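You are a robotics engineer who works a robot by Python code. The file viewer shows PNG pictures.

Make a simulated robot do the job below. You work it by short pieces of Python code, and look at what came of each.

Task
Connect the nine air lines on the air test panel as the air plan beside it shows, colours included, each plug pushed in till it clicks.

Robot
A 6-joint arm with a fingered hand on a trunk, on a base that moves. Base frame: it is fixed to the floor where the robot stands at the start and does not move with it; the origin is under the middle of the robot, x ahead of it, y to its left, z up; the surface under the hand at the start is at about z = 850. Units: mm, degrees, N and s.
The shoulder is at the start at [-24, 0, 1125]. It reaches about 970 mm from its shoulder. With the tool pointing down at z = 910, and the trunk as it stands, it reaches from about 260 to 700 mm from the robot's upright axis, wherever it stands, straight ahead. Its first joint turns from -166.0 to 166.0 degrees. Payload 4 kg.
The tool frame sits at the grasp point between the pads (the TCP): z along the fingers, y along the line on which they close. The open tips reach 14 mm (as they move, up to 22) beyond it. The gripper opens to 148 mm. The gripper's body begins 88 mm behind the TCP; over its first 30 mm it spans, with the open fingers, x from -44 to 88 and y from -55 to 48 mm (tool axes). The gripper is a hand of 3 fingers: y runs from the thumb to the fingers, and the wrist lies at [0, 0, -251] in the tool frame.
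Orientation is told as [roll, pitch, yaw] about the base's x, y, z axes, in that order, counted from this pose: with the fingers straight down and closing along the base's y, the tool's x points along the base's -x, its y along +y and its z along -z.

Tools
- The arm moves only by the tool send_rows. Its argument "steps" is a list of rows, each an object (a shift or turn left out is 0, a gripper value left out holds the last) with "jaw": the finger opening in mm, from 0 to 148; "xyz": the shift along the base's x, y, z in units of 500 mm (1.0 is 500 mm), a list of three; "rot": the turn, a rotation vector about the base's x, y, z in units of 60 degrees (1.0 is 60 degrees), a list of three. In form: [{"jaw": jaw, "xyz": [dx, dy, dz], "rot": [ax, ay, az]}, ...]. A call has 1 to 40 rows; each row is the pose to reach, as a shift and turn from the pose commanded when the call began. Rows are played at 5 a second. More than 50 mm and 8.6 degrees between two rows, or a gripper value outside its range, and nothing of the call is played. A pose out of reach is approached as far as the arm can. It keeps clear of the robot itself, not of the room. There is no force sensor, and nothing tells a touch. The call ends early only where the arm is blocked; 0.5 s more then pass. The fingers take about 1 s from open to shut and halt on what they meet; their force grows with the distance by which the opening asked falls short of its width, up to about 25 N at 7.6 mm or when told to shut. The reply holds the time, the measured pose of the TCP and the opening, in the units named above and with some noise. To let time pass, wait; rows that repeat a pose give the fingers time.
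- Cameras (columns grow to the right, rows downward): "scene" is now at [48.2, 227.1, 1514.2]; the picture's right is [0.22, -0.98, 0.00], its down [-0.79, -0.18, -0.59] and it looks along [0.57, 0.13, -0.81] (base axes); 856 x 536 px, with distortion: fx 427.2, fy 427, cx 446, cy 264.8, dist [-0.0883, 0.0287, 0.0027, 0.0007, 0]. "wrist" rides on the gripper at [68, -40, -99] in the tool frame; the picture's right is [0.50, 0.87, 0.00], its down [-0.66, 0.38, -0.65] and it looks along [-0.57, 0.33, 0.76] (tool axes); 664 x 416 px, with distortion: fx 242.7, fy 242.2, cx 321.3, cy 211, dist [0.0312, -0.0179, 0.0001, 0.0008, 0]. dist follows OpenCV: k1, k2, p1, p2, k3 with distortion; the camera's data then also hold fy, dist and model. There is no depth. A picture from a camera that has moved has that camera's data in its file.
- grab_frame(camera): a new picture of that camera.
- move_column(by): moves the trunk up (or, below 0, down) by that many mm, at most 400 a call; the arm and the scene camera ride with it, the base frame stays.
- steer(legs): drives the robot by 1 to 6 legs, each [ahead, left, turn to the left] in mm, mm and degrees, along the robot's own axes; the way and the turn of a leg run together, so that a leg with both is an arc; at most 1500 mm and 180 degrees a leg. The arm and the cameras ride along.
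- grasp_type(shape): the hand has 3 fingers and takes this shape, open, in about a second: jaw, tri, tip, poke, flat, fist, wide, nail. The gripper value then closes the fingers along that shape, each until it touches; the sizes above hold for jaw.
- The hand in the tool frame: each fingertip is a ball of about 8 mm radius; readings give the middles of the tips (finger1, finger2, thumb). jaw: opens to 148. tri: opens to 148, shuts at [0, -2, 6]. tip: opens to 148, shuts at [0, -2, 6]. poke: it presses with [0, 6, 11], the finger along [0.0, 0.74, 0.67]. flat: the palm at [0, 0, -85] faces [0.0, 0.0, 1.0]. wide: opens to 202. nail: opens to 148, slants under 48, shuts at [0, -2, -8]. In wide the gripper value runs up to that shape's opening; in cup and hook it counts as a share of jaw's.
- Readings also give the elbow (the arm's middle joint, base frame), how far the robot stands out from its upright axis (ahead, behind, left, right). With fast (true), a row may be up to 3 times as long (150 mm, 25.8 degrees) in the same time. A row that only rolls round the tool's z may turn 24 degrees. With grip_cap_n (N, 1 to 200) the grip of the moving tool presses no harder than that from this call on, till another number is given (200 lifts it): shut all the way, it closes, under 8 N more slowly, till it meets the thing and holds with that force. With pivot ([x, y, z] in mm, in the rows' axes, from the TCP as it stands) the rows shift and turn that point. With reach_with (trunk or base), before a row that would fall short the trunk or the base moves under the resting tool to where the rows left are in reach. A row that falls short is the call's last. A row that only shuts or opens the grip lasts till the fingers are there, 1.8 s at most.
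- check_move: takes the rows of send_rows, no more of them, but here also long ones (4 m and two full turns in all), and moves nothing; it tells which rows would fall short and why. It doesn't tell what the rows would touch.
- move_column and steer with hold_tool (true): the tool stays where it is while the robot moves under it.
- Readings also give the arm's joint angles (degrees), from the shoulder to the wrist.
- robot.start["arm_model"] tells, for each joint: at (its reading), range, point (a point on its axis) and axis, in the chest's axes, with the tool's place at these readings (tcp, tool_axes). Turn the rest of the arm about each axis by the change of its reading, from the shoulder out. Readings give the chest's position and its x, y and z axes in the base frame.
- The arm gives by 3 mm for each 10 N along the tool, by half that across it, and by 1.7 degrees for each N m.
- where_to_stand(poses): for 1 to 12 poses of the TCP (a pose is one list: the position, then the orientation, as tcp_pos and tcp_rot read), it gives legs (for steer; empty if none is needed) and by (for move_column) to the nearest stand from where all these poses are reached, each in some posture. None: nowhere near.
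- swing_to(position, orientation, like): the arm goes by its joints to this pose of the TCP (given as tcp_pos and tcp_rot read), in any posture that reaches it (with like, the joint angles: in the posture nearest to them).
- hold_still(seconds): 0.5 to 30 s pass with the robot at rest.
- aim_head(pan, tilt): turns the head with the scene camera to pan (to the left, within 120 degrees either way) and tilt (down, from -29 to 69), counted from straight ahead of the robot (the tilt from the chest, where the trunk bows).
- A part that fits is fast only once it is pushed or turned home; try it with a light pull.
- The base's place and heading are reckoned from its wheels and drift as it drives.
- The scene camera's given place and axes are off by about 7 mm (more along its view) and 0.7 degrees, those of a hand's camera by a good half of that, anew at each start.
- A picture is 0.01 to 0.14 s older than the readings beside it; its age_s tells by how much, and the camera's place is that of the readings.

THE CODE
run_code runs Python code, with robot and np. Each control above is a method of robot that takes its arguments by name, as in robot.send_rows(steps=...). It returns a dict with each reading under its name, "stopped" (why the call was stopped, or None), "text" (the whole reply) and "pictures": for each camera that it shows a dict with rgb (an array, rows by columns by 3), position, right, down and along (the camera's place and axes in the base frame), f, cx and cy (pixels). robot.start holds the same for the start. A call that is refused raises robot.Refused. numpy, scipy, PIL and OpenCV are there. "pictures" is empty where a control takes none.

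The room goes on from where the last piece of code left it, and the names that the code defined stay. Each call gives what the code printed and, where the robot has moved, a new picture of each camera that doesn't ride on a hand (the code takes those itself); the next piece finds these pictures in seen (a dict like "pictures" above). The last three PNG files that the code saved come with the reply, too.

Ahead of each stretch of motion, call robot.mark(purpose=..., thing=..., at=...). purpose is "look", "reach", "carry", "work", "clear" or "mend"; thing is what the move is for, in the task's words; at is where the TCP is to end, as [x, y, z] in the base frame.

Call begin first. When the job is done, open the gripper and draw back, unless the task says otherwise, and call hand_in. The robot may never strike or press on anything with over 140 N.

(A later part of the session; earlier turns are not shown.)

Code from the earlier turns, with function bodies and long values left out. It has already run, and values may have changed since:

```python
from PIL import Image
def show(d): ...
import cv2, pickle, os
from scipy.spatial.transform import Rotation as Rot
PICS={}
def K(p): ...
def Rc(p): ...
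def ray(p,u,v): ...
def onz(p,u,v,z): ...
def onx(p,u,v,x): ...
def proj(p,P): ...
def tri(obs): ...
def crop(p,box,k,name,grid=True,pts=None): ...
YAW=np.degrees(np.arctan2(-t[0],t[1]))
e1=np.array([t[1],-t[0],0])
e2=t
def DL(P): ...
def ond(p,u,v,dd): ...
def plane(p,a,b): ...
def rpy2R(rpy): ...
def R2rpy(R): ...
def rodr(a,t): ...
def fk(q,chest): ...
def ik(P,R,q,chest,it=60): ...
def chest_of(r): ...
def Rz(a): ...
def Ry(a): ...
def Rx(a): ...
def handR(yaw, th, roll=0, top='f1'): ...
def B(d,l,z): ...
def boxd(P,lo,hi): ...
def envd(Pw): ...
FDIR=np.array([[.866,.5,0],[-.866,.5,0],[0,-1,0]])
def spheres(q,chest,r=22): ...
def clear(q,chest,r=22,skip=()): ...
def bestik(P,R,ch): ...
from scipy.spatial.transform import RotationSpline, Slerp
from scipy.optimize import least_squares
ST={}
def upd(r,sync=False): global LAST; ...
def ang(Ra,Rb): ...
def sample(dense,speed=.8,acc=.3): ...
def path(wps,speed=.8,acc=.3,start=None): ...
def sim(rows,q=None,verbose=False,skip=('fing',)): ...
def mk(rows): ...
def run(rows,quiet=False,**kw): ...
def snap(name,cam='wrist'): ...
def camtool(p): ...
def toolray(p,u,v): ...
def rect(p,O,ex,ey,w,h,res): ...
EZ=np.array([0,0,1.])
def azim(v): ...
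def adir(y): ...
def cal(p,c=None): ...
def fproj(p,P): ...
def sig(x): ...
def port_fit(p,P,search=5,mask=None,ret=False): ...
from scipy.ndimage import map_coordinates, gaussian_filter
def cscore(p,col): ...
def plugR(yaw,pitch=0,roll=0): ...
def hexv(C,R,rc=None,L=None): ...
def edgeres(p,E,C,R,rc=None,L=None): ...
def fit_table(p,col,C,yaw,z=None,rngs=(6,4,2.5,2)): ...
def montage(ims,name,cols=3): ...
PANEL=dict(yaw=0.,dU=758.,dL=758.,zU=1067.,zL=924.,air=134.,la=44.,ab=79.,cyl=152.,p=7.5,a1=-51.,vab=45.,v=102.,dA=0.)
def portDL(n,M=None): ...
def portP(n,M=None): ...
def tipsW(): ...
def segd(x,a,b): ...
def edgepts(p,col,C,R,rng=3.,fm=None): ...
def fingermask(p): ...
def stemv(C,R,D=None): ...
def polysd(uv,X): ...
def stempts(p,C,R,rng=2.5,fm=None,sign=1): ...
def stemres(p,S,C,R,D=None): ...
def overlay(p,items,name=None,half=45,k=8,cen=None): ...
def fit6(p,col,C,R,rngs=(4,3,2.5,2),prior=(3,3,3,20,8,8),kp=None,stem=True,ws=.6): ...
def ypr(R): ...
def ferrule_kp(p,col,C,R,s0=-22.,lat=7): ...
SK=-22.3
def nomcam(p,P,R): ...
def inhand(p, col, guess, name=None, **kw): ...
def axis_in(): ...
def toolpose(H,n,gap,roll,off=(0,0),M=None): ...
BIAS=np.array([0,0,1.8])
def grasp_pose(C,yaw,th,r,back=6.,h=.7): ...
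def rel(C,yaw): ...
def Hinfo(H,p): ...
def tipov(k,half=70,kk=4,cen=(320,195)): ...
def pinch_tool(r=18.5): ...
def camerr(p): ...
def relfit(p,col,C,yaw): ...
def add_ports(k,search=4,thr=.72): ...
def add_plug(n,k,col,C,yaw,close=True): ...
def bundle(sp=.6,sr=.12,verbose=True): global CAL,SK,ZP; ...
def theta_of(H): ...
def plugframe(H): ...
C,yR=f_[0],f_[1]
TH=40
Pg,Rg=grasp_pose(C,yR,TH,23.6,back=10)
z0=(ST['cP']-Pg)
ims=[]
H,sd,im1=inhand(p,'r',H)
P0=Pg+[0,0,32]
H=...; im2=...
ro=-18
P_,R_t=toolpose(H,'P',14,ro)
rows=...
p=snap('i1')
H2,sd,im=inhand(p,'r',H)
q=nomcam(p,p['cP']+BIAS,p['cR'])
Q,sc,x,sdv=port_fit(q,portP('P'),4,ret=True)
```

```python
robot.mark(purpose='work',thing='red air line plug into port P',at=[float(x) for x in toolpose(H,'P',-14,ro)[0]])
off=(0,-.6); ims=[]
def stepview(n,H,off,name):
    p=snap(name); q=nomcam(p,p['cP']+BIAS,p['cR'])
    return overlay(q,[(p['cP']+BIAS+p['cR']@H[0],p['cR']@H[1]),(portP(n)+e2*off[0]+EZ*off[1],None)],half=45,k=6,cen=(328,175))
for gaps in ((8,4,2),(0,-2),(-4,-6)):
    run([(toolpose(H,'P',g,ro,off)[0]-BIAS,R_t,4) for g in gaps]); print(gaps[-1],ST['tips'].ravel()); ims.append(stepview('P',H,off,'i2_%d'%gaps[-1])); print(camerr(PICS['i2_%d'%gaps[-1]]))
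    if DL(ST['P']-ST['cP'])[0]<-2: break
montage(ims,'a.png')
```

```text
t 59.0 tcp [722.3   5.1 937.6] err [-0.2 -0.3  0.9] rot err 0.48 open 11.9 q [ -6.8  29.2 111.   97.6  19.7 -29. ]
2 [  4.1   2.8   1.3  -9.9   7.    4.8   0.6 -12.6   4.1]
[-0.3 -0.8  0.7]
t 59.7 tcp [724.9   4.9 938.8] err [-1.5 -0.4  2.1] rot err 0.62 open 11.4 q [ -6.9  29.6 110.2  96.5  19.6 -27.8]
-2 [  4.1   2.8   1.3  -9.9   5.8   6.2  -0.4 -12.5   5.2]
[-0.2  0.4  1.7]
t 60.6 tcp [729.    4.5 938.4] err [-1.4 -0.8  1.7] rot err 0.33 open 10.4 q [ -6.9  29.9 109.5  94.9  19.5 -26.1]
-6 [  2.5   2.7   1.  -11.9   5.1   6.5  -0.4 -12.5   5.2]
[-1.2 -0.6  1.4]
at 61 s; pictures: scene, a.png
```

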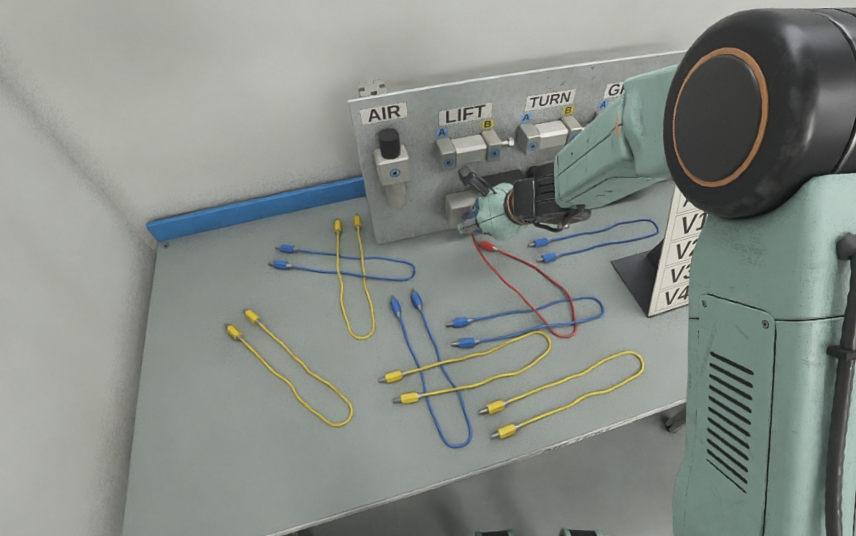

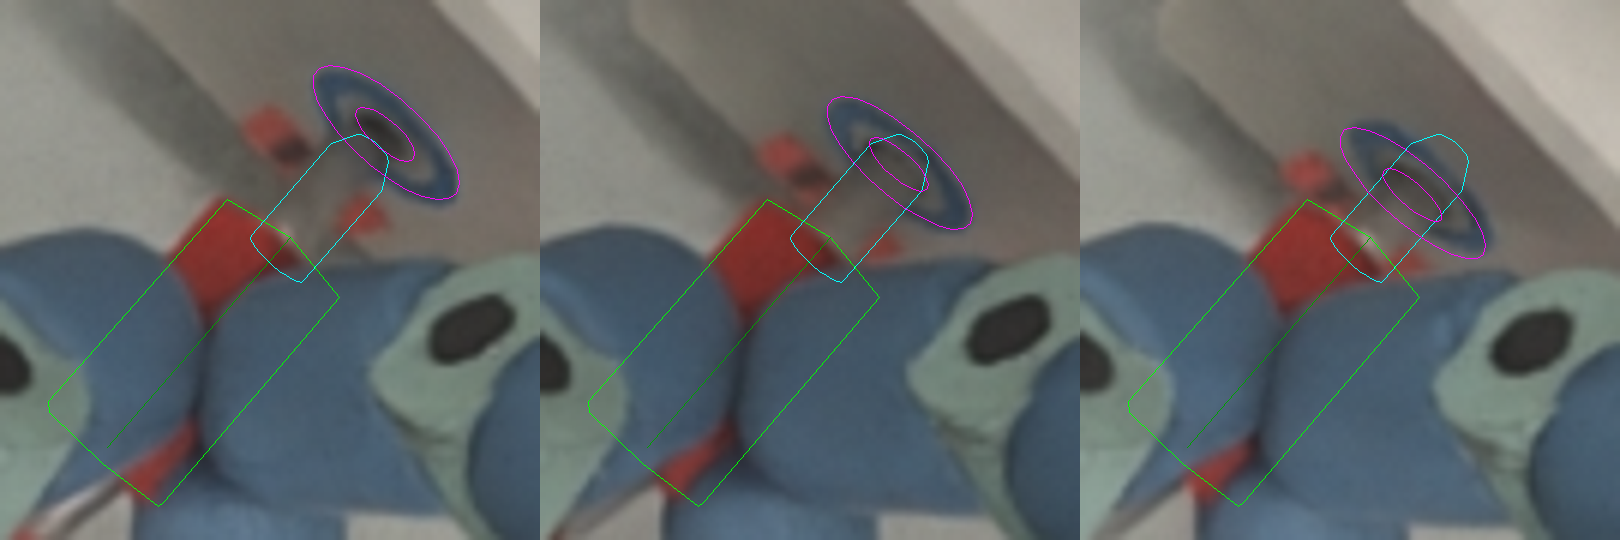

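```python
ims=[]
for k in ('i2_2','i2_-2','i2_-6'):
    crop(PICS[k],(270,130,380,260),5,'t.png',grid=True); ims.append(Image.open('t.png').copy())
montage(ims,'a.png')
crop(PICS['i2_-6'],(300,140,370,210),14,'b.png')
```

```text
at 61 s; pictures: t.png, a.png, b.png
```

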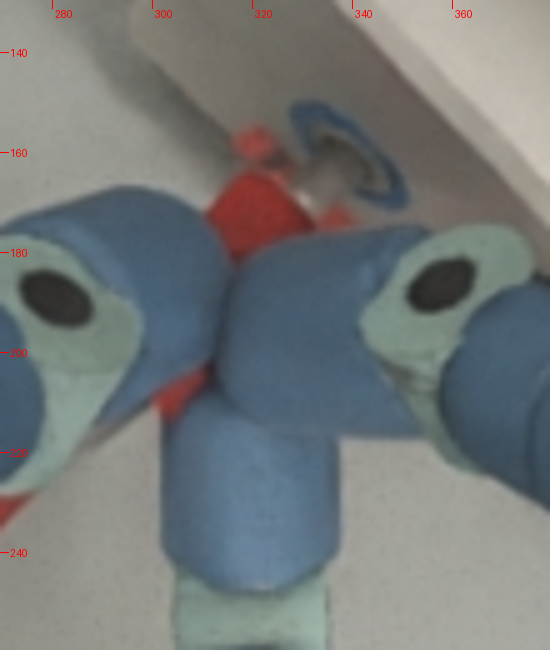

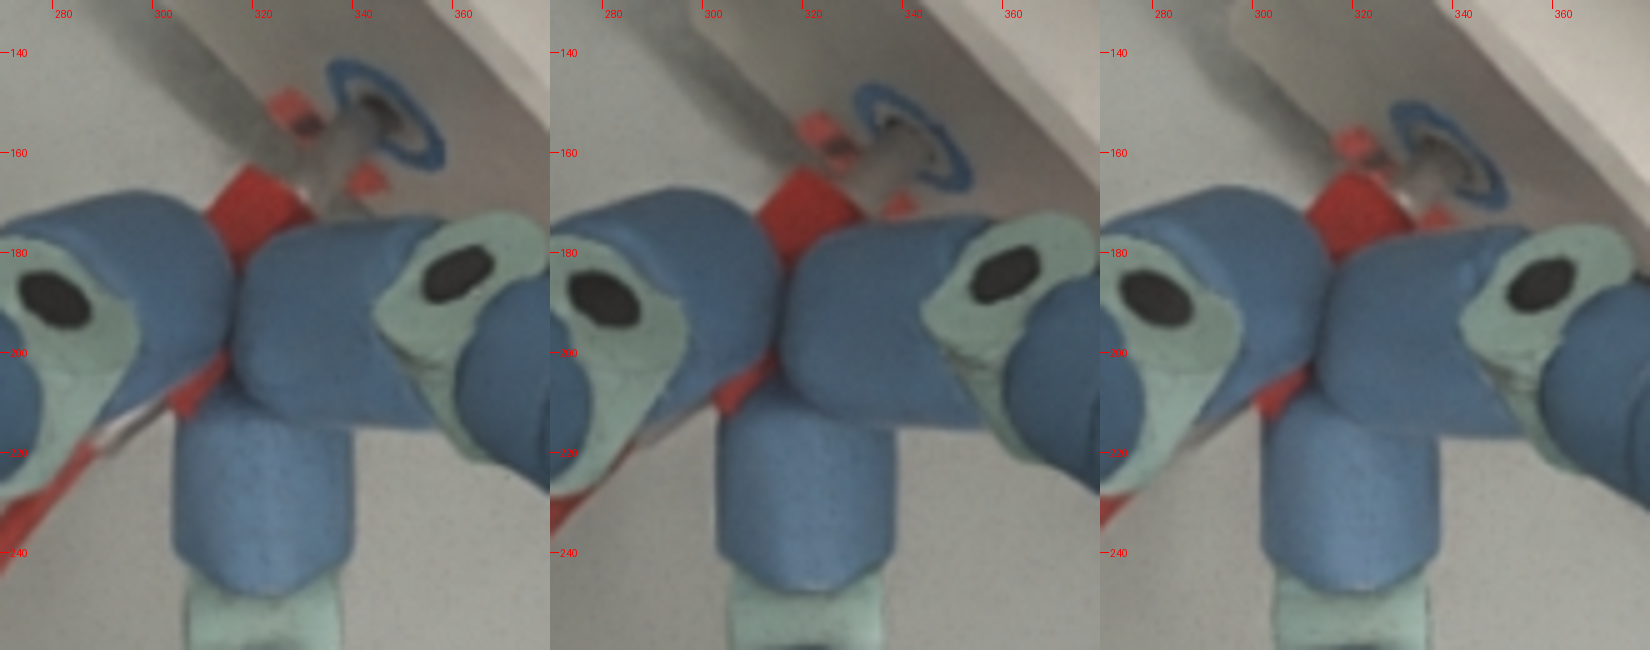

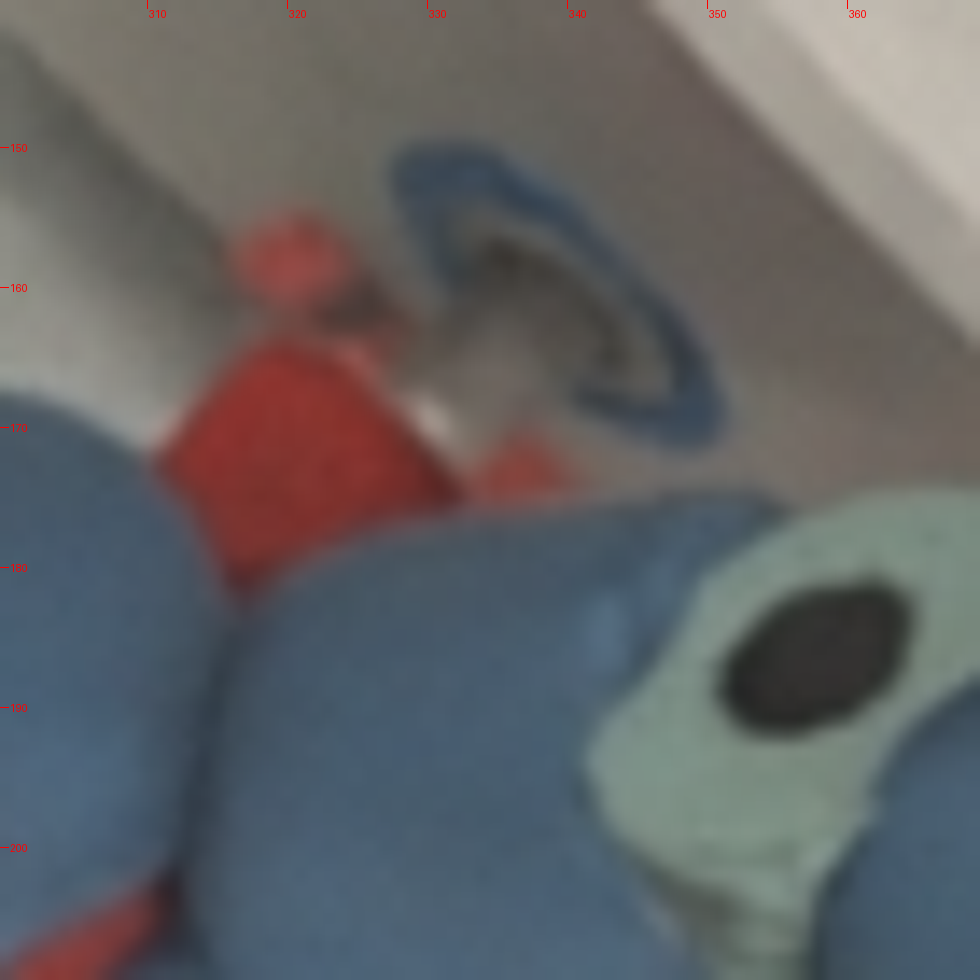

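```python
ims=[]
for gaps in ((-8,-10),(-12,),(-14,),(-16,)):
    run([(toolpose(H,'P',g,ro,off)[0]-BIAS,R_t,4) for g in gaps]); print(gaps[-1],ST['tips'].ravel()); p=snap('i2_%d'%gaps[-1]); print(camerr(p))
    crop(p,(280,140,370,240),5,'t.png'); ims.append(Image.open('t.png').copy())
    if DL(ST['P']-ST['cP'])[0]<-5: break
os.remove('t.png'); montage(ims,'a.png',4)
```

```text
t 61.3 tcp [731.8   5.4 937.8] err [-2.6  0.2  1.1] rot err 0.33 open 9.7 q [ -7.   30.2 108.8  93.8  19.4 -24.9]
-10 [  1.    1.3  -0.1 -10.2   7.7   5.3   0.8 -10.4   4.1]
[-4.1  0.6  1.6]
t 61.7 tcp [732.7   4.4 938.2] err [-3.7 -0.8  1.5] rot err 0.46 open 9.7 q [ -6.9  30.4 108.5  93.2  19.5 -24.3]
-12 [  1.    1.3  -0.1 -10.2   7.7   5.3   0.  -11.1   3.8]
[-4.3 -1.   1.4]
t 62.2 tcp [734.2   4.9 939.3] err [-4.2 -0.3  2.6] rot err 0.36 open 9.9 q [ -7.1  30.5 108.1  92.6  19.4 -23.5]
-14 [  1.    1.3  -0.1 -10.2   7.7   5.3   0.  -11.1   3.8]
[-3.3  0.3  2. ]
t 62.9 tcp [735.2   4.6 936.7] err [-5.2 -0.6  0. ] rot err 0.36 open 9.9 q [ -7.1  30.6 107.8  91.9  19.3 -22.8]
-16 [  1.    1.3  -0.1 -10.2   7.7   5.3   0.  -11.1   3.8]
[-4.9  0.6  1.6]
at 63 s; pictures: scene, a.png
```

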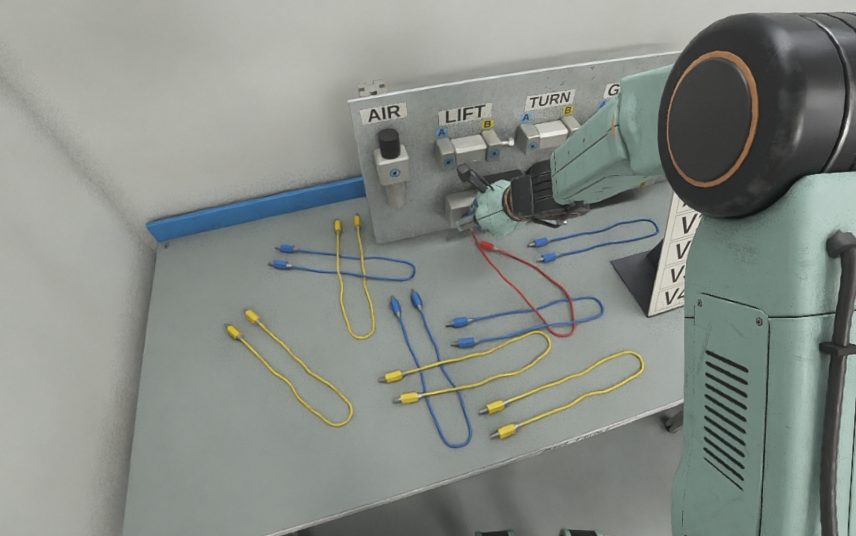

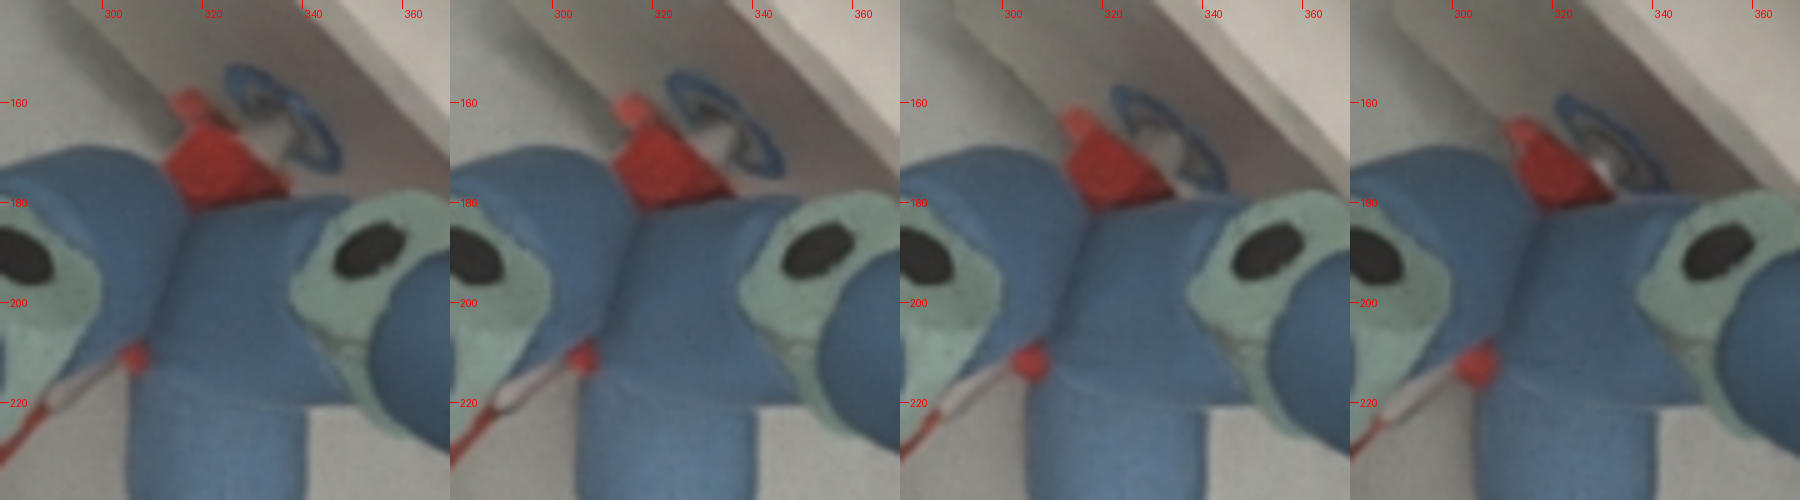

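```python
def ringpts(p,P,rng=2.5,excl=None):
    I=cv2.GaussianBlur(p['rgb'].astype('f4'),(0,0),.5); sc=(I[...,2]-I[...,0])/(I.sum(2)/3+15); out=[]
    for a in np.arange(0,2*np.pi,np.pi/24):
        u=e2*np.cos(a)+EZ*np.sin(a); x,x2=fproj(p,[P+7.55*u,P+8.55*u]); tg=np.diff(fproj(p,[P+7.55*(e2*np.cos(a+s)+EZ*np.sin(a+s)) for s in(-.1,.1)]),axis=0)[0]
        n=np.array([tg[1],-tg[0]])/np.linalg.norm(tg); n*=np.sign(n@(x2-x))
        if excl is not None and any(polysd(e,x[None])[0]<2.5 for e in excl): continue
        s_=np.arange(-rng-3,rng+3.01,.25); xy=x+s_[:,None]*n; v=map_coordinates(sc,[xy[:,1],xy[:,0]],order=1); k=12+v[12:-12].argmax()
        lo=max(v[:k].min(),v[k:].min())
        if v[k]-lo<.1 or v[k]<.1 or k in(12,len(v)-13): continue
        w_=np.clip(v-(lo+v[k])/2,0,None)*(np.abs(np.arange(len(v))-k)<14); out.append((a,*(x+n*(w_*s_).sum()/w_.sum()),*n))
    return np.array(out).reshape(-1,5)
def ringres(p,Rp,P,r=7.55):
    if len(Rp)==0: return np.zeros(0)
    return ((fproj(p,P+r*(np.outer(np.cos(Rp[:,0]),e2)+np.outer(np.sin(Rp[:,0]),EZ)))-Rp[:,1:3])*Rp[:,3:5]).sum(1)
def ring_locate(q,P,excl=None,sig_=1.2):
    x=np.zeros(3)
    for rng in (4,2.5,2):
        Rp=ringpts(q,P+x,rng,excl)
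        if len(Rp)<8: break
        x=least_squares(lambda v:np.r_[ringres(q,Rp,P+v)/.45,v/sig_],x,loss='soft_l1').x
    return P+x,Rp
ims=[]
for k in ('i2_2','i2_-6','i2_-10','i2_-16'):
    p=PICS[k]; q=cal(p); c0=p['P']+p['R']@H[0]; R0_=p['R']@H[1]
    Q,Rp=ring_locate(q,portP('P'),[fproj(q,stemv(c0,R0_)[:48]),fproj(q,hexv(c0,R0_))])
    a=axis_in(); best=[]
    for g in np.arange(2,18,2.):
      for ro_ in (0,15,30,45):
        E=edgepts(q,'r',Q-a*(g+12.5),plugR(YAW-.6,0,ro_),2.5)
        if len(E)>5: best.append((np.sum(np.exp(-edgeres(q,E,Q-a*(g+12.5),plugR(YAW-.6,0,ro_))**2/2)),g,ro_))
    best.sort(reverse=True); _,g,ro_=best[0]
    print(k,DL(Q-portP('P')),len(Rp),[(round(b[0]),b[1],b[2]) for b in best[:4]], 'H gap',round((Q-c0)@a-12.5,1),DL(c0-Q))
    ims.append(overlay(q,[(Q-a*(g+12.5),plugR(YAW-.6,0,ro_),Rp[:,1:3]),(Q,None)],half=50,k=7,cen=(320,185)))
montage(ims,'a.png',2)
```

```text
i2_2 [ 2.1 -2.  -6.3] 41 [(15, np.float64(16.0), 0), (14, np.float64(16.0), 45), (12, np.float64(8.0), 0), (11, np.float64(8.0), 45)] H gap 18.4 [-30.9   2.    4.9]
i2_-6 [ 2.8 -1.9 -6.7] 23 [(17, np.float64(10.0), 45), (15, np.float64(10.0), 0), (12, np.float64(8.0), 0), (10, np.float64(6.0), 0)] H gap 12.4 [-24.9   1.4   6. ]
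i2_-10 [ 1.7 -0.8 -8.5] 20 [(19, np.float64(8.0), 15), (18, np.float64(8.0), 0), (16, np.float64(8.0), 45), (15, np.float64(8.0), 30)] H gap 8.5 [-21.    1.2   7.2]
i2_-16 [-0.4 -0.4 -0.6] 6 [(8, np.float64(6.0), 45), (8, np.float64(4.0), 0), (7, np.float64(4.0), 45), (7, np.float64(6.0), 0)] H gap 3.0 [-15.5   0.   -1.8]
at 63 s; pictures: a.png
```

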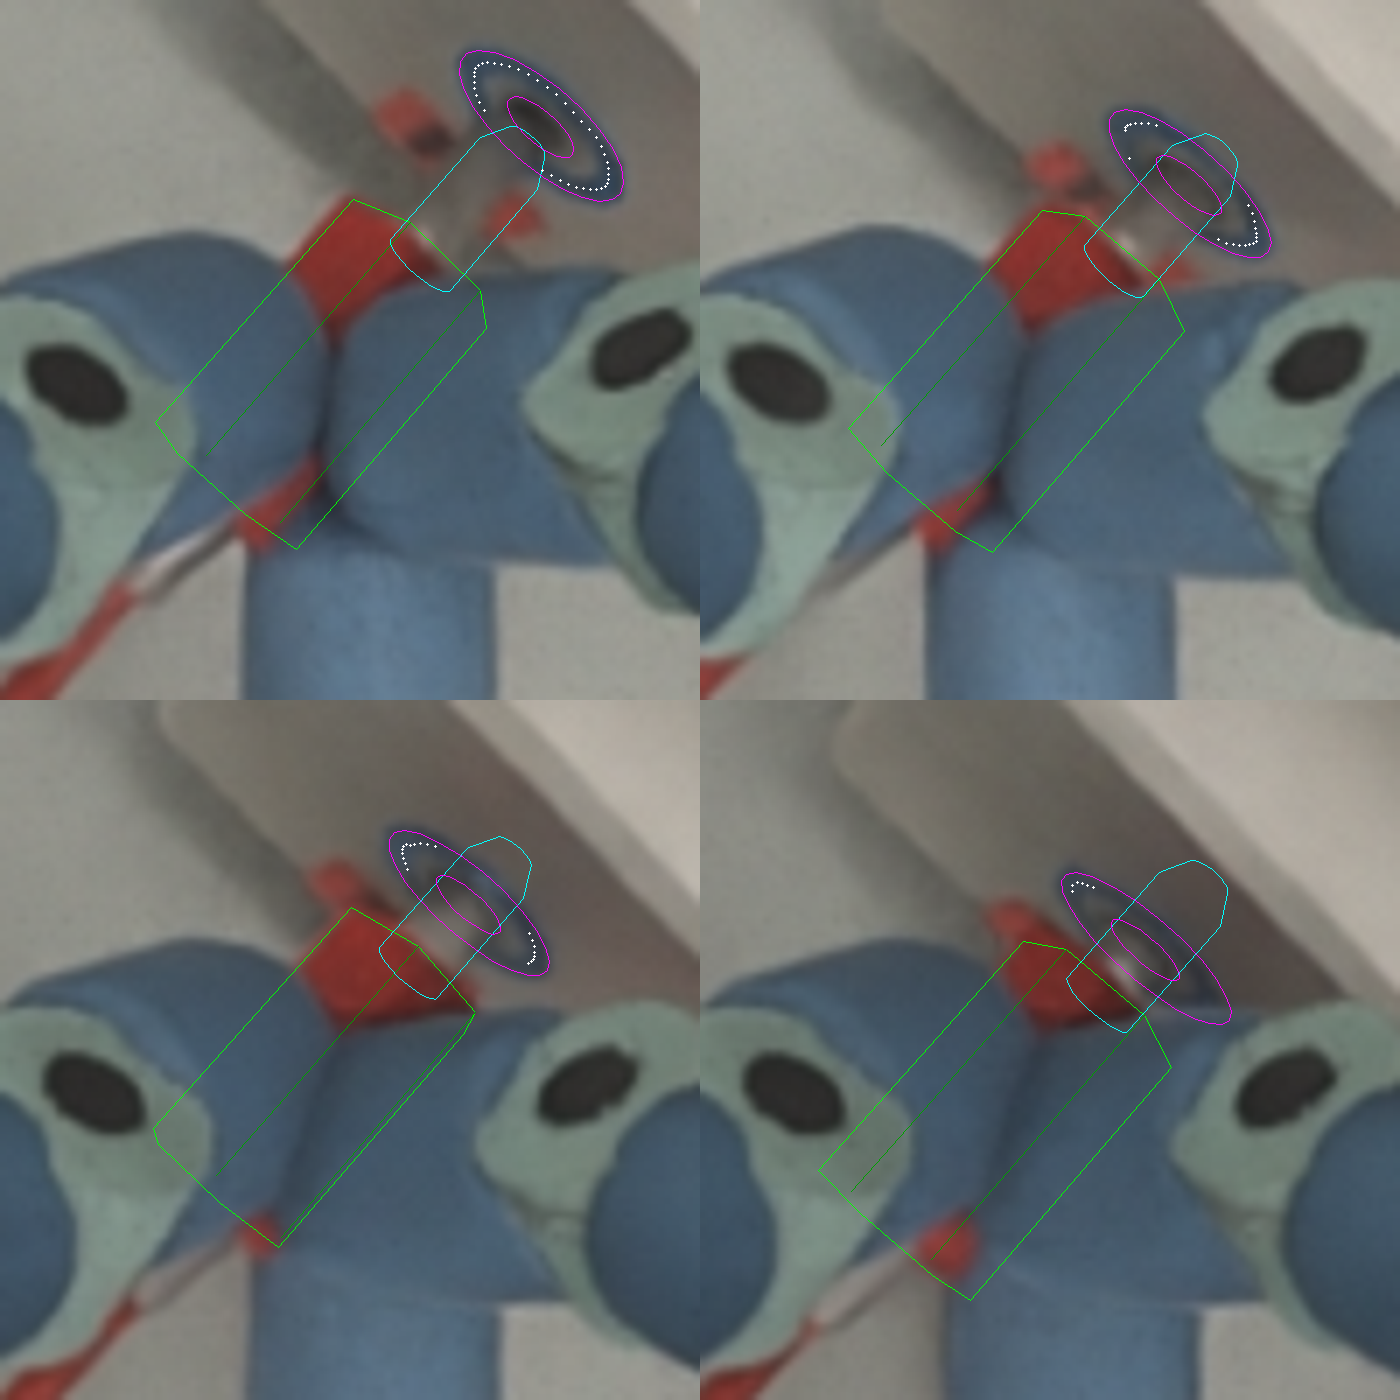

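```python
Pn=toolpose(H,'P',-10,ro,off)[0]-BIAS
run([(Pn,R_t,4),(Pn,R_t,34),(Pn-e1*2,R_t,34),(Pn-e1*4,R_t,34)]); print(ST['tips'].ravel())
p=snap('i3'); print(camerr(p)); crop(p,(260,120,390,260),7,'a.png')
```

```text
t 64.8 tcp [726.9   4.8 939.5] err [-3.5 -0.4  2.8] rot err 0.39 open 34.3 q [ -7.1  29.7 109.8  95.6  19.1 -26.3]
[ 19.1  10.6   5.3 -21.1  13.3   5.8   0.  -24.1   6.6]
[-4.4  0.4  2.7]
at 65 s; pictures: scene, a.png
```

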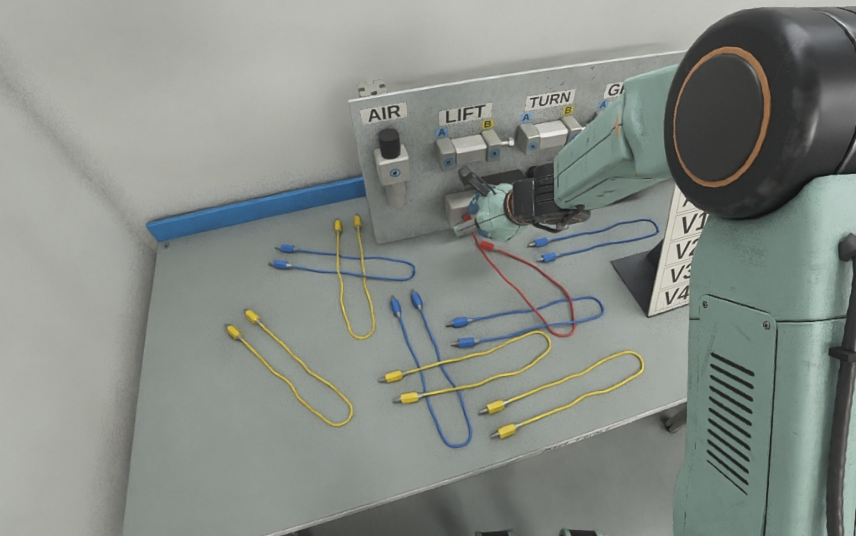

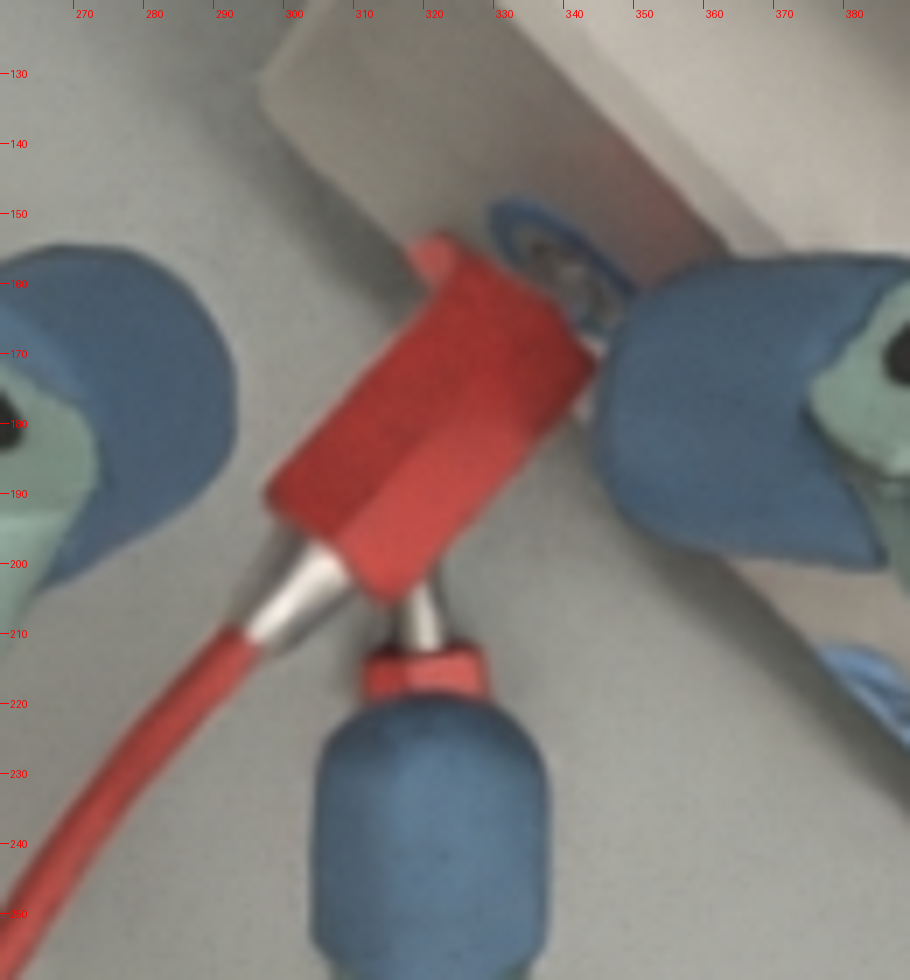

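```python
run([(Pn-e1*10,R_t,34),(Pn-e1*16,R_t,34)]); print(ST['tips'].ravel())
p=snap('i4'); print(camerr(p))
# ring mid radius from free ports
for k,n in (('i1','P'),('i0','P'),('w3','AIR'),('w3','LA'),('n0','1A')):
    q=cal(PICS[k]); Q=port_fit(q,portP(n),4,ret=True)[0]; Rp=ringpts(q,Q,3)
    s_=least_squares(lambda v:ringres(q,Rp,Q+e2*v[0]+EZ*v[1],v[2]),[0,0,7.3],loss='soft_l1',f_scale=.4); print(k,n,np.round(s_.x,2).tolist(),len(Rp))
ims=[]
for k in ('i3','i4'):
    q=cal(PICS[k]); a=axis_in(); c0=portP('P')-a*(12.5+4); R0_=plugR(YAW-.6,0,15)
    kp=ferrule_kp(q,'r',c0,R0_); c,R_,E,S,sd=fit6(q,'r',c0,R0_,kp=[(SK,kp)],stem=False,prior=(3,1,1,20,5,5)); print(k,DL(c-portP('P'))+[12.5,0,0],ypr(R_),sd)
    ims.append(overlay(q,[(c,R_,E,kp[None]),(portP('P'),None)],half=50,k=8))
montage(ims,'a.png')
```

```text
t 65.7 tcp [716.    5.4 937.7] err [-2.4  0.1  1. ] rot err 0.16 open 36.0 q [ -6.8  28.8 112.   98.8  19.5 -30. ]
[ 28.7  17.    7.5 -21.1  13.3   5.8   0.  -24.1   6.6]
[-0.9  0.1  1.2]
i1 P [-0.12, 0.24, 7.25] 48
i0 P [-0.08, 0.14, 7.41] 48
w3 AIR [-0.03, 0.07, 7.35] 48
w3 LA [-0.05, 0.06, 7.36] 48
n0 1A [-0.11, 0.03, 7.34] 48
i3 [-6.5  0.  -0.2] [-1.   2.4 16.8] [0.2 0.3 0.6 0.8 1.7 0.8]
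i4 [-4.1 -0.1 -1.2] [-0.5  4.7 15.9] [0.3 0.3 0.7 0.8 1.8 0.9]
at 66 s; pictures: scene, a.png
```

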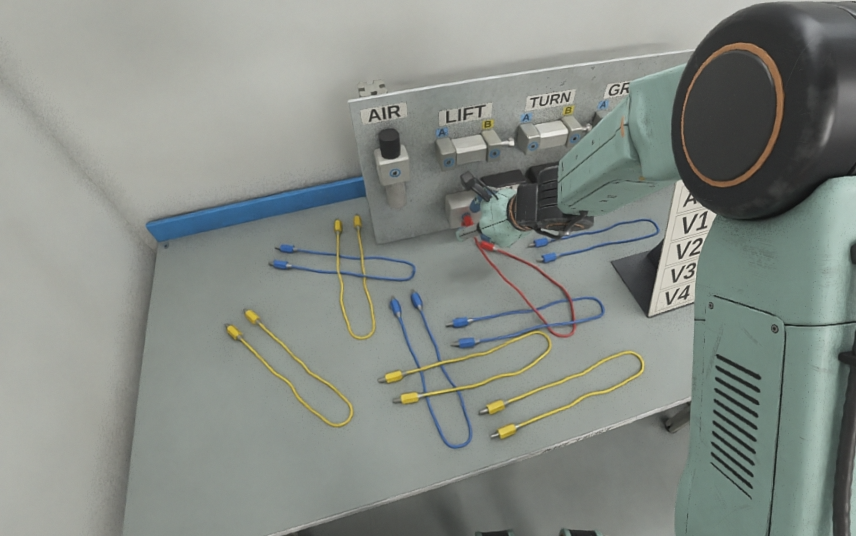

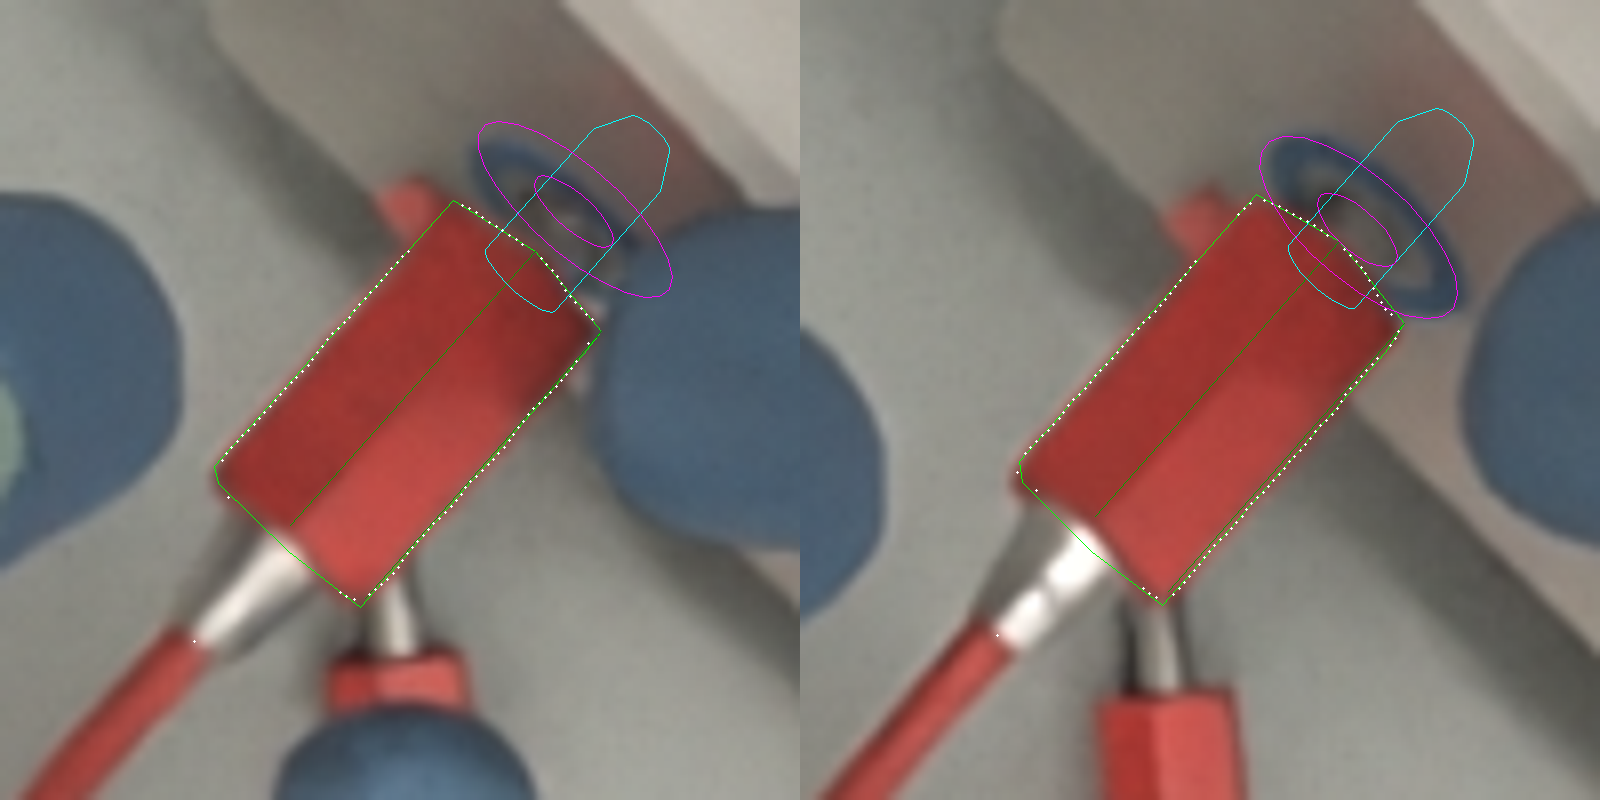

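```python
def cup_pose(n,gap,th,roll,r=12.5,h=.8,off=(0,0)):
    # side fingertips 6 mm behind the body's rear face, body 'gap' from the port face
    R=handR(YAW+PANEL['yaw'],th,roll); up=Rz(YAW)@Rx(-roll)@EZ
    G=portP(n)+e2*off[0]+EZ*off[1]-axis_in()*(gap+25+6)+up*h
    return G-R@(-r/2*FDIR[0]+[0,0,6])-BIAS,R
Pc,Rc_=cup_pose('P',9,45,ro,off=off); print(DL(ST['cP']),DL(Pc))
rows=path([(Pc,Rc_,22)],speed=.6); sim(rows); run(rows+[(Pc,Rc_,9),(Pc,Rc_,9)],grip_cap_n=10); print(ST['tips'].ravel())
ims=[];p=snap('k0'); crop(p,(270,130,380,250),4,'t.png'); ims.append(Image.open('t.png').copy())
for g in (4,2,0,-2,-4):
    run([(cup_pose('P',g,45,ro,off=off)[0],Rc_,9)]); p=snap('k%d'%g); print(g,ST['tips'].ravel(),camerr(p))
    crop(p,(270,130,380,250),4,'t.png'); ims.append(Image.open('t.png').copy())
    if DL(ST['P']-ST['cP'])[0]<-5.5: break
os.remove('t.png'); montage(ims,'a.png',3)
```

```text
[718.4   5.2 936.7] [715.6   6.9 935.1]
rows 4 end q [ -7.2  29.5 118.4 135.4  26.8 -73.1] max dq 16 max err 0.0 clear (37, 'cyl', 'cam', 0)
t 68.1 tcp [714.5   7.2 936.2] err [-1.2  0.3  1.1] rot err 0.08 open 9.4 q [ -7.1  29.2 118.6 134.9  26.8 -72.7]
[ 6.8  3.2  4.3 -7.5  4.1  3.5  0.  -8.6  4.7]
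t 68.8 tcp [720.    7.1 936.8] err [-0.7  0.3  1.7] rot err 0.16 open 9.0 q [ -7.2  29.5 117.7 134.3  26.5 -71.9]
4 [  9.5   6.3   6.8 -10.9   6.8   5.2  -0.4 -12.9   6.2] [-1.8 -1.2  0.8]
t 69.5 tcp [719.7   7.1 935.9] err [-2.9  0.3  0.8] rot err 0.16 open 10.0 q [ -7.3  29.7 117.2 133.8  26.2 -71.4]
2 [  9.5   6.3   6.8 -10.9   6.8   5.2  -0.4 -12.9   6.2] [-0.2  0.5  1. ]
t 70.0 tcp [723.1   6.9 937.9] err [-1.5  0.1  2.8] rot err 0.24 open 9.2 q [ -7.3  29.7 116.9 133.4  25.9 -70.9]
0 [  9.5   6.3   6.8 -11.5   5.9   6.2  -0.4 -12.9   6.2] [-2.5  0.4  2.1]
t 70.6 tcp [723.4   6.6 936.3] err [-3.3 -0.1  1.2] rot err 0.33 open 9.2 q [ -7.3  29.9 116.6 133.2  25.8 -70.7]
-2 [  9.5   6.3   6.8 -11.7   6.9   6.5  -0.4 -12.9   6.2] [-1.7 -0.3  1.7]
t 71.3 tcp [727.5   8.  936.9] err [-1.1  1.2  1.8] rot err 0.23 open 10.0 q [ -7.4  30.  116.1 132.8  25.6 -70.1]
-4 [  9.5   6.3   6.8 -10.7   7.9   5.5  -0.4 -12.9   6.2] [-0.7  0.3  2.4]
at 71 s; pictures: scene, a.png
```

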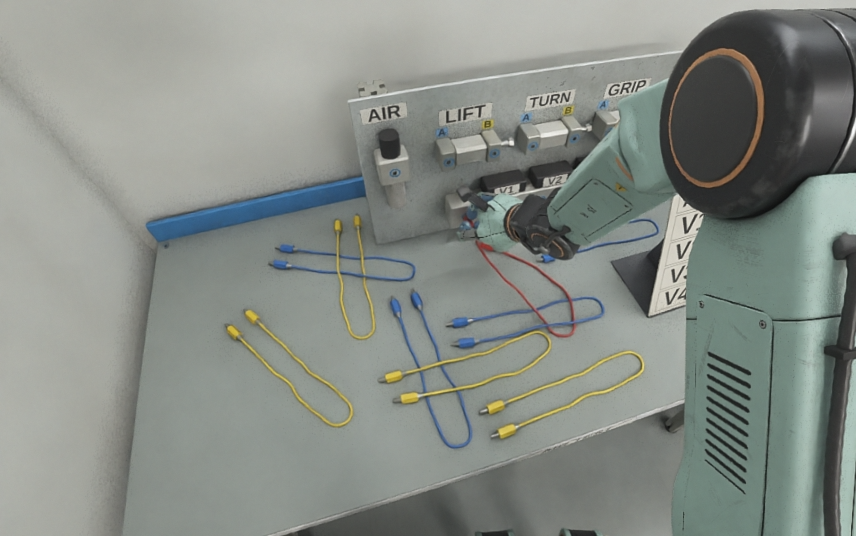

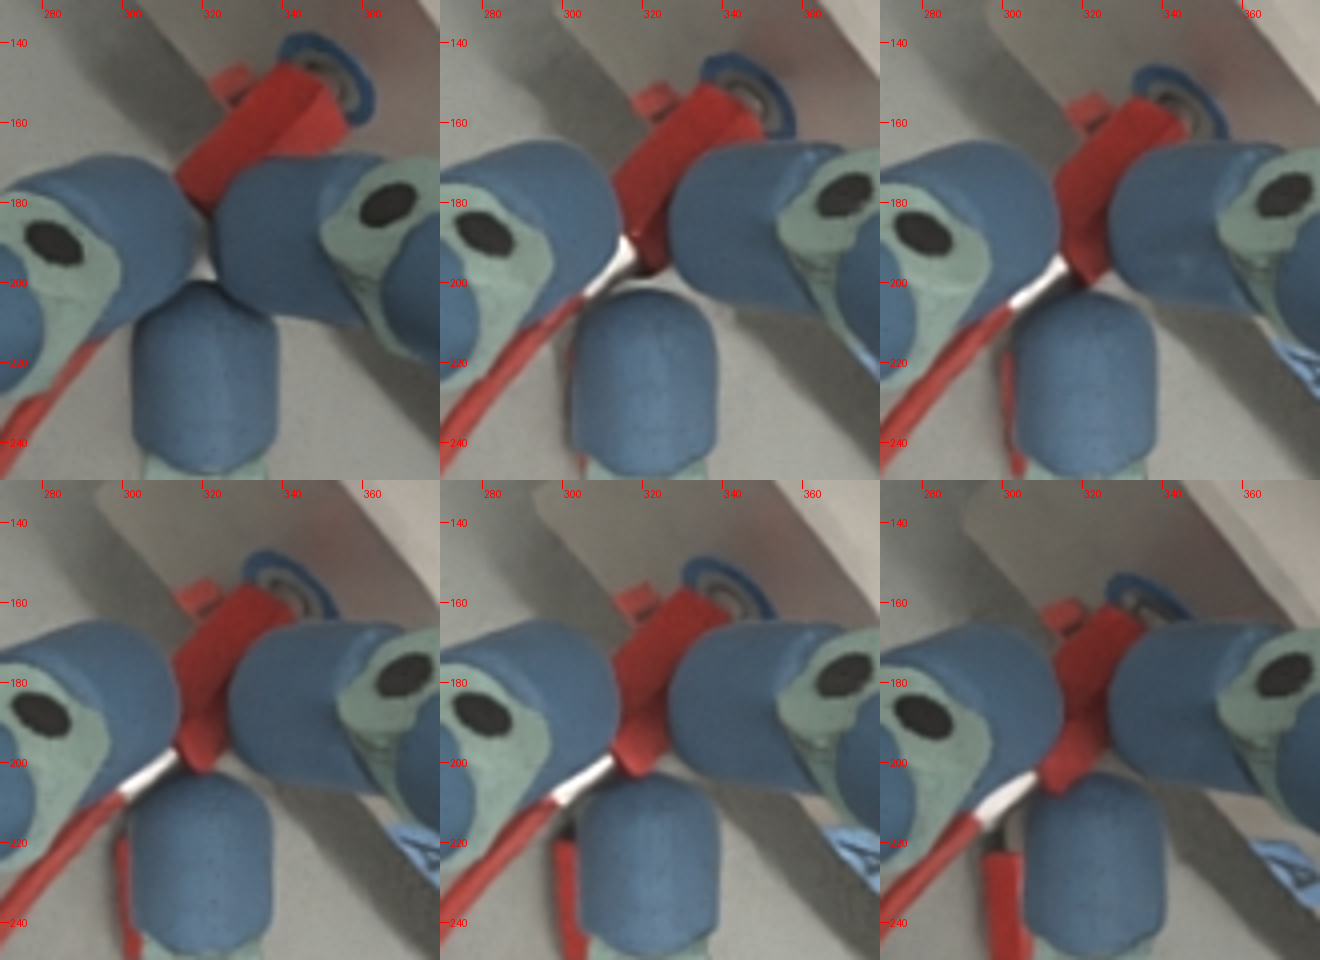

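```python
def ringres(p,Rp,P,r=7.35):
    if len(Rp)==0: return np.zeros(0)
    return ((fproj(p,P+r*(np.outer(np.cos(Rp[:,0]),e2)+np.outer(np.sin(Rp[:,0]),EZ)))-Rp[:,1:3])*Rp[:,3:5]).sum(1)
def seat(p,n,col,g0=4,name=None,half=50,k=7,tilt=6,usekp=True):
    q=cal(p); a=axis_in(); P=portP(n); y0=YAW+PANEL['yaw']
    Q,Rp=ring_locate(q,P,[fproj(q,hexv(P-a*(g0+12.5),plugR(y0),rc=8.5))],sig_=.8)
    fm=fingermask(q).astype('f4')
    def pose(v):
        R=plugR(y0+v[1],v[2],v[3]); return Q+a*2-R[:,0]*(v[0]+2+12.5)+e2*v[4]+EZ*v[5],R
    best=None
    for r0 in (0,20,40):
      for gg in (g0-2,g0+2):
        x=np.array([gg,0,0,r0,0,0.])
        kp=ferrule_kp(q,col,*pose(x)) if usekp else None
        for rng in (4,2.5,2):
            E=edgepts(q,col,*pose(x),rng,fm)
            def f(v):
                c,R=pose(v); o=[edgeres(q,E,c,R)/.5,[(v[0]-g0)/10,v[1]/tilt,v[2]/tilt,(v[3]-r0)/30,v[4]/.3,v[5]/.3]]
                if usekp: o.append((fproj(q,c+R[:,0]*SK)[0]-kp)/.8)
                return np.concatenate(o)
            s_=least_squares(f,x,loss='soft_l1'); x=s_.x
        sc=np.exp(-edgeres(q,E,*pose(x))**2/.5).sum()
        if best is None or sc>best[0]: best=(sc,x,E,kp)
    sc,x,E,kp=best; c,R=pose(x)
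    im=overlay(q,[(c,R,E,Rp[:,1:3]),(Q,None)],name,half=half,k=k)
    print(n,'gap %.1f yaw %.1f pitch %.1f roll %.0f'%tuple(x[:4]),'score',round(sc),'ring',len(Rp),DL(Q-P)); return x,im
ims=[seat(PICS[k],'P','r',k=5)[1] for k in ('i3','i4','k0','k4','k0','k-4')]; montage(ims,'a.png')
```

```text
P gap 5.0 yaw -0.3 pitch 1.7 roll 26 score 102 ring 16 [-1.3 -0.4 -0.3]
P gap 4.6 yaw 0.3 pitch 4.2 roll 26 score 102 ring 30 [ 0.6 -0.4 -0.2]
P gap 3.1 yaw 3.2 pitch 12.9 roll 6 score 35 ring 11 [-1.9  0.8 -0.7]
P gap 4.4 yaw 0.1 pitch 3.5 roll 13 score 42 ring 0 [-0.4 -1.2 -3.3]
P gap 3.1 yaw 3.2 pitch 12.9 roll 6 score 35 ring 11 [-1.9  0.8 -0.7]
P gap 3.5 yaw 3.2 pitch 10.8 roll 21 score 24 ring 16 [-0.5  0.7 -0.4]
at 71 s; pictures: a.png
```

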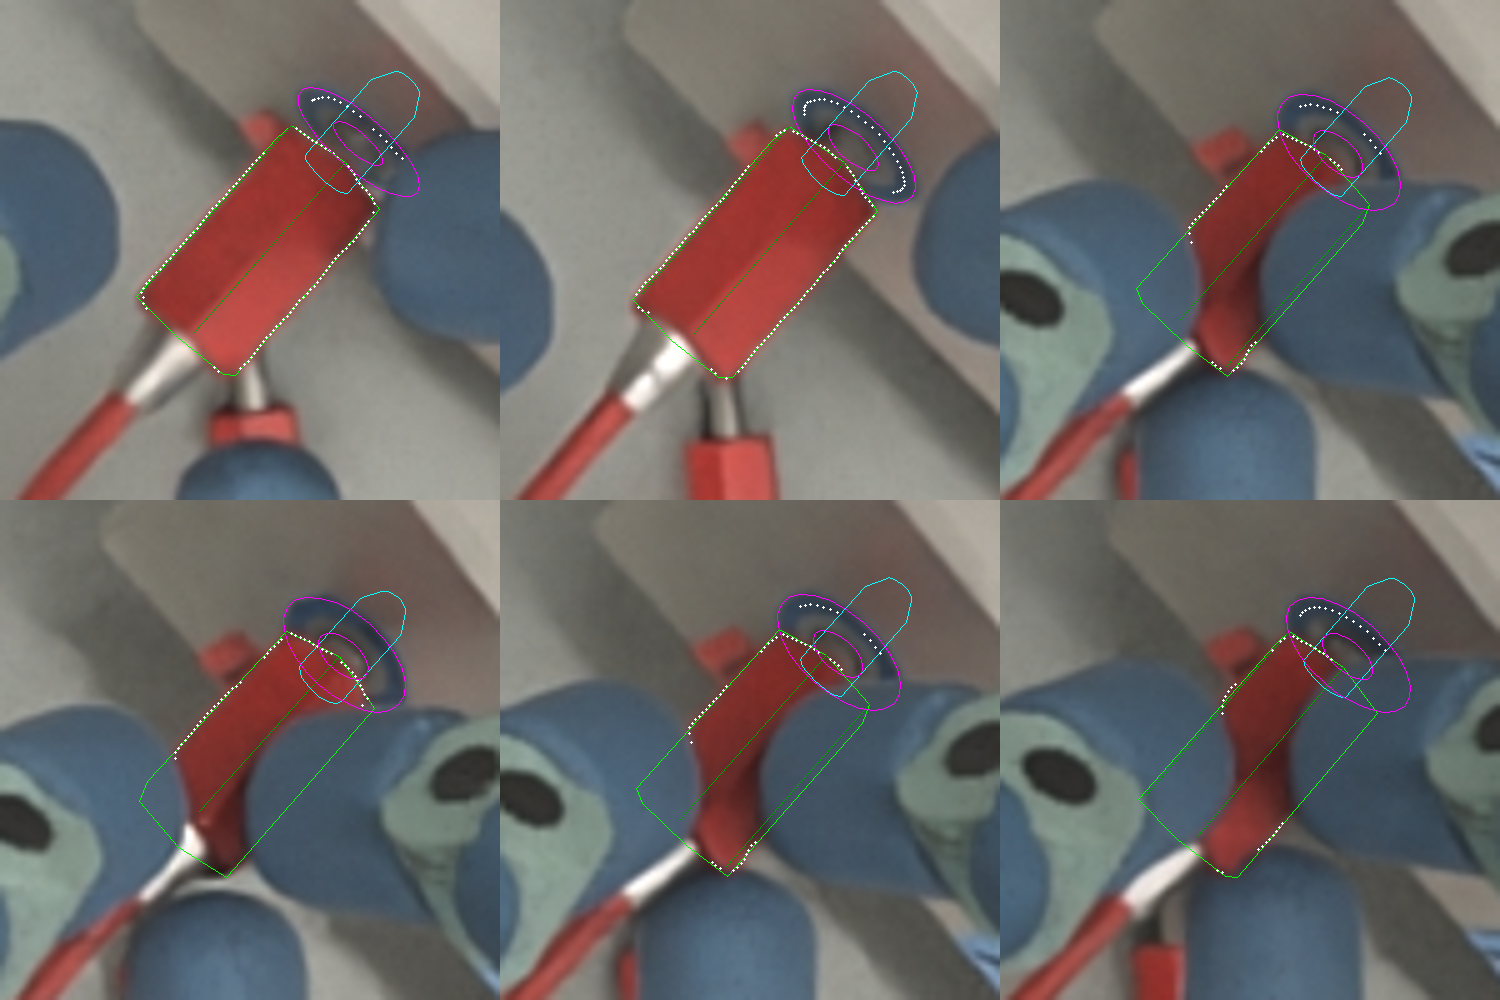

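```python
def tri_pose(n,gap,th,roll,back=7,off=(0,0),r=13.5):
    R=handR(YAW+PANEL['yaw'],th,roll); up=Rz(YAW)@Rx(-roll)@EZ
    G=portP(n)+e2*off[0]+EZ*off[1]-axis_in()*(gap+25-back)+up*(-min(6.2,1.5*r*np.sin(np.radians(th))-13.3))
    return G-R@(-r/2*FDIR[0]+[0,0,5])-BIAS,R
for ro2 in (-30,-45,-60):
    Pt,Rt=tri_pose('P',4.5,65,ro2,off=off); rows=path([(ST['cP']-e1*10,ST['cR'],30),(Pt-e1*6,Rt,34),(Pt,Rt,34)],speed=.7); print(DL(Pt)); sim(rows)
ro2=-45
Pt,Rt=tri_pose('P',4.5,65,ro2,off=off); rows=path([(ST['cP']-e1*10,ST['cR'],30),(Pt-e1*6,Rt,34),(Pt,Rt,34)],speed=.7); run(rows)
p=snap('k5'); x,im=seat(p,'P','r'); im.save('a.png'); print((tipsW()-portP('P'))@plugR(YAW))
```

```text
[731.2   8.  928.9]
rows 6 end q [ -6.7  39.4 122.6 155.5  58.6 -83.8] max dq 8 max err 0.0 clear (57, 'cyl', 'cam', 0)
[731.2   7.4 928.4]
rows 8 end q [ -3.6  42.3 120.9 147.3  64.5 -67.4] max dq 7 max err 0.0 clear (57, 'cyl', 'cam', 0)
[731.2   6.9 927.7]
rows 10 end q [ -1.3  45.9 118.7 141.8  71.5 -52.9] max dq 6 max err 0.0 clear (52, 'table', 'hand-112', 9)
t 73.3 tcp [731.3   7.2 929.6] err [ 0.1 -0.1  1.2] rot err 0.17 open 34.7 q [ -3.6  42.  121.2 147.4  64.6 -67.5]
P gap 9.7 yaw 1.3 pitch -2.6 roll 24 score 85 ring 4 [0. 0. 0.]
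[[ -8.  -15.4  15.8]
 [-24.7  -6.7 -24.3]
 [-23.6  22.7   5.8]]
at 73 s; pictures: scene, a.png
```

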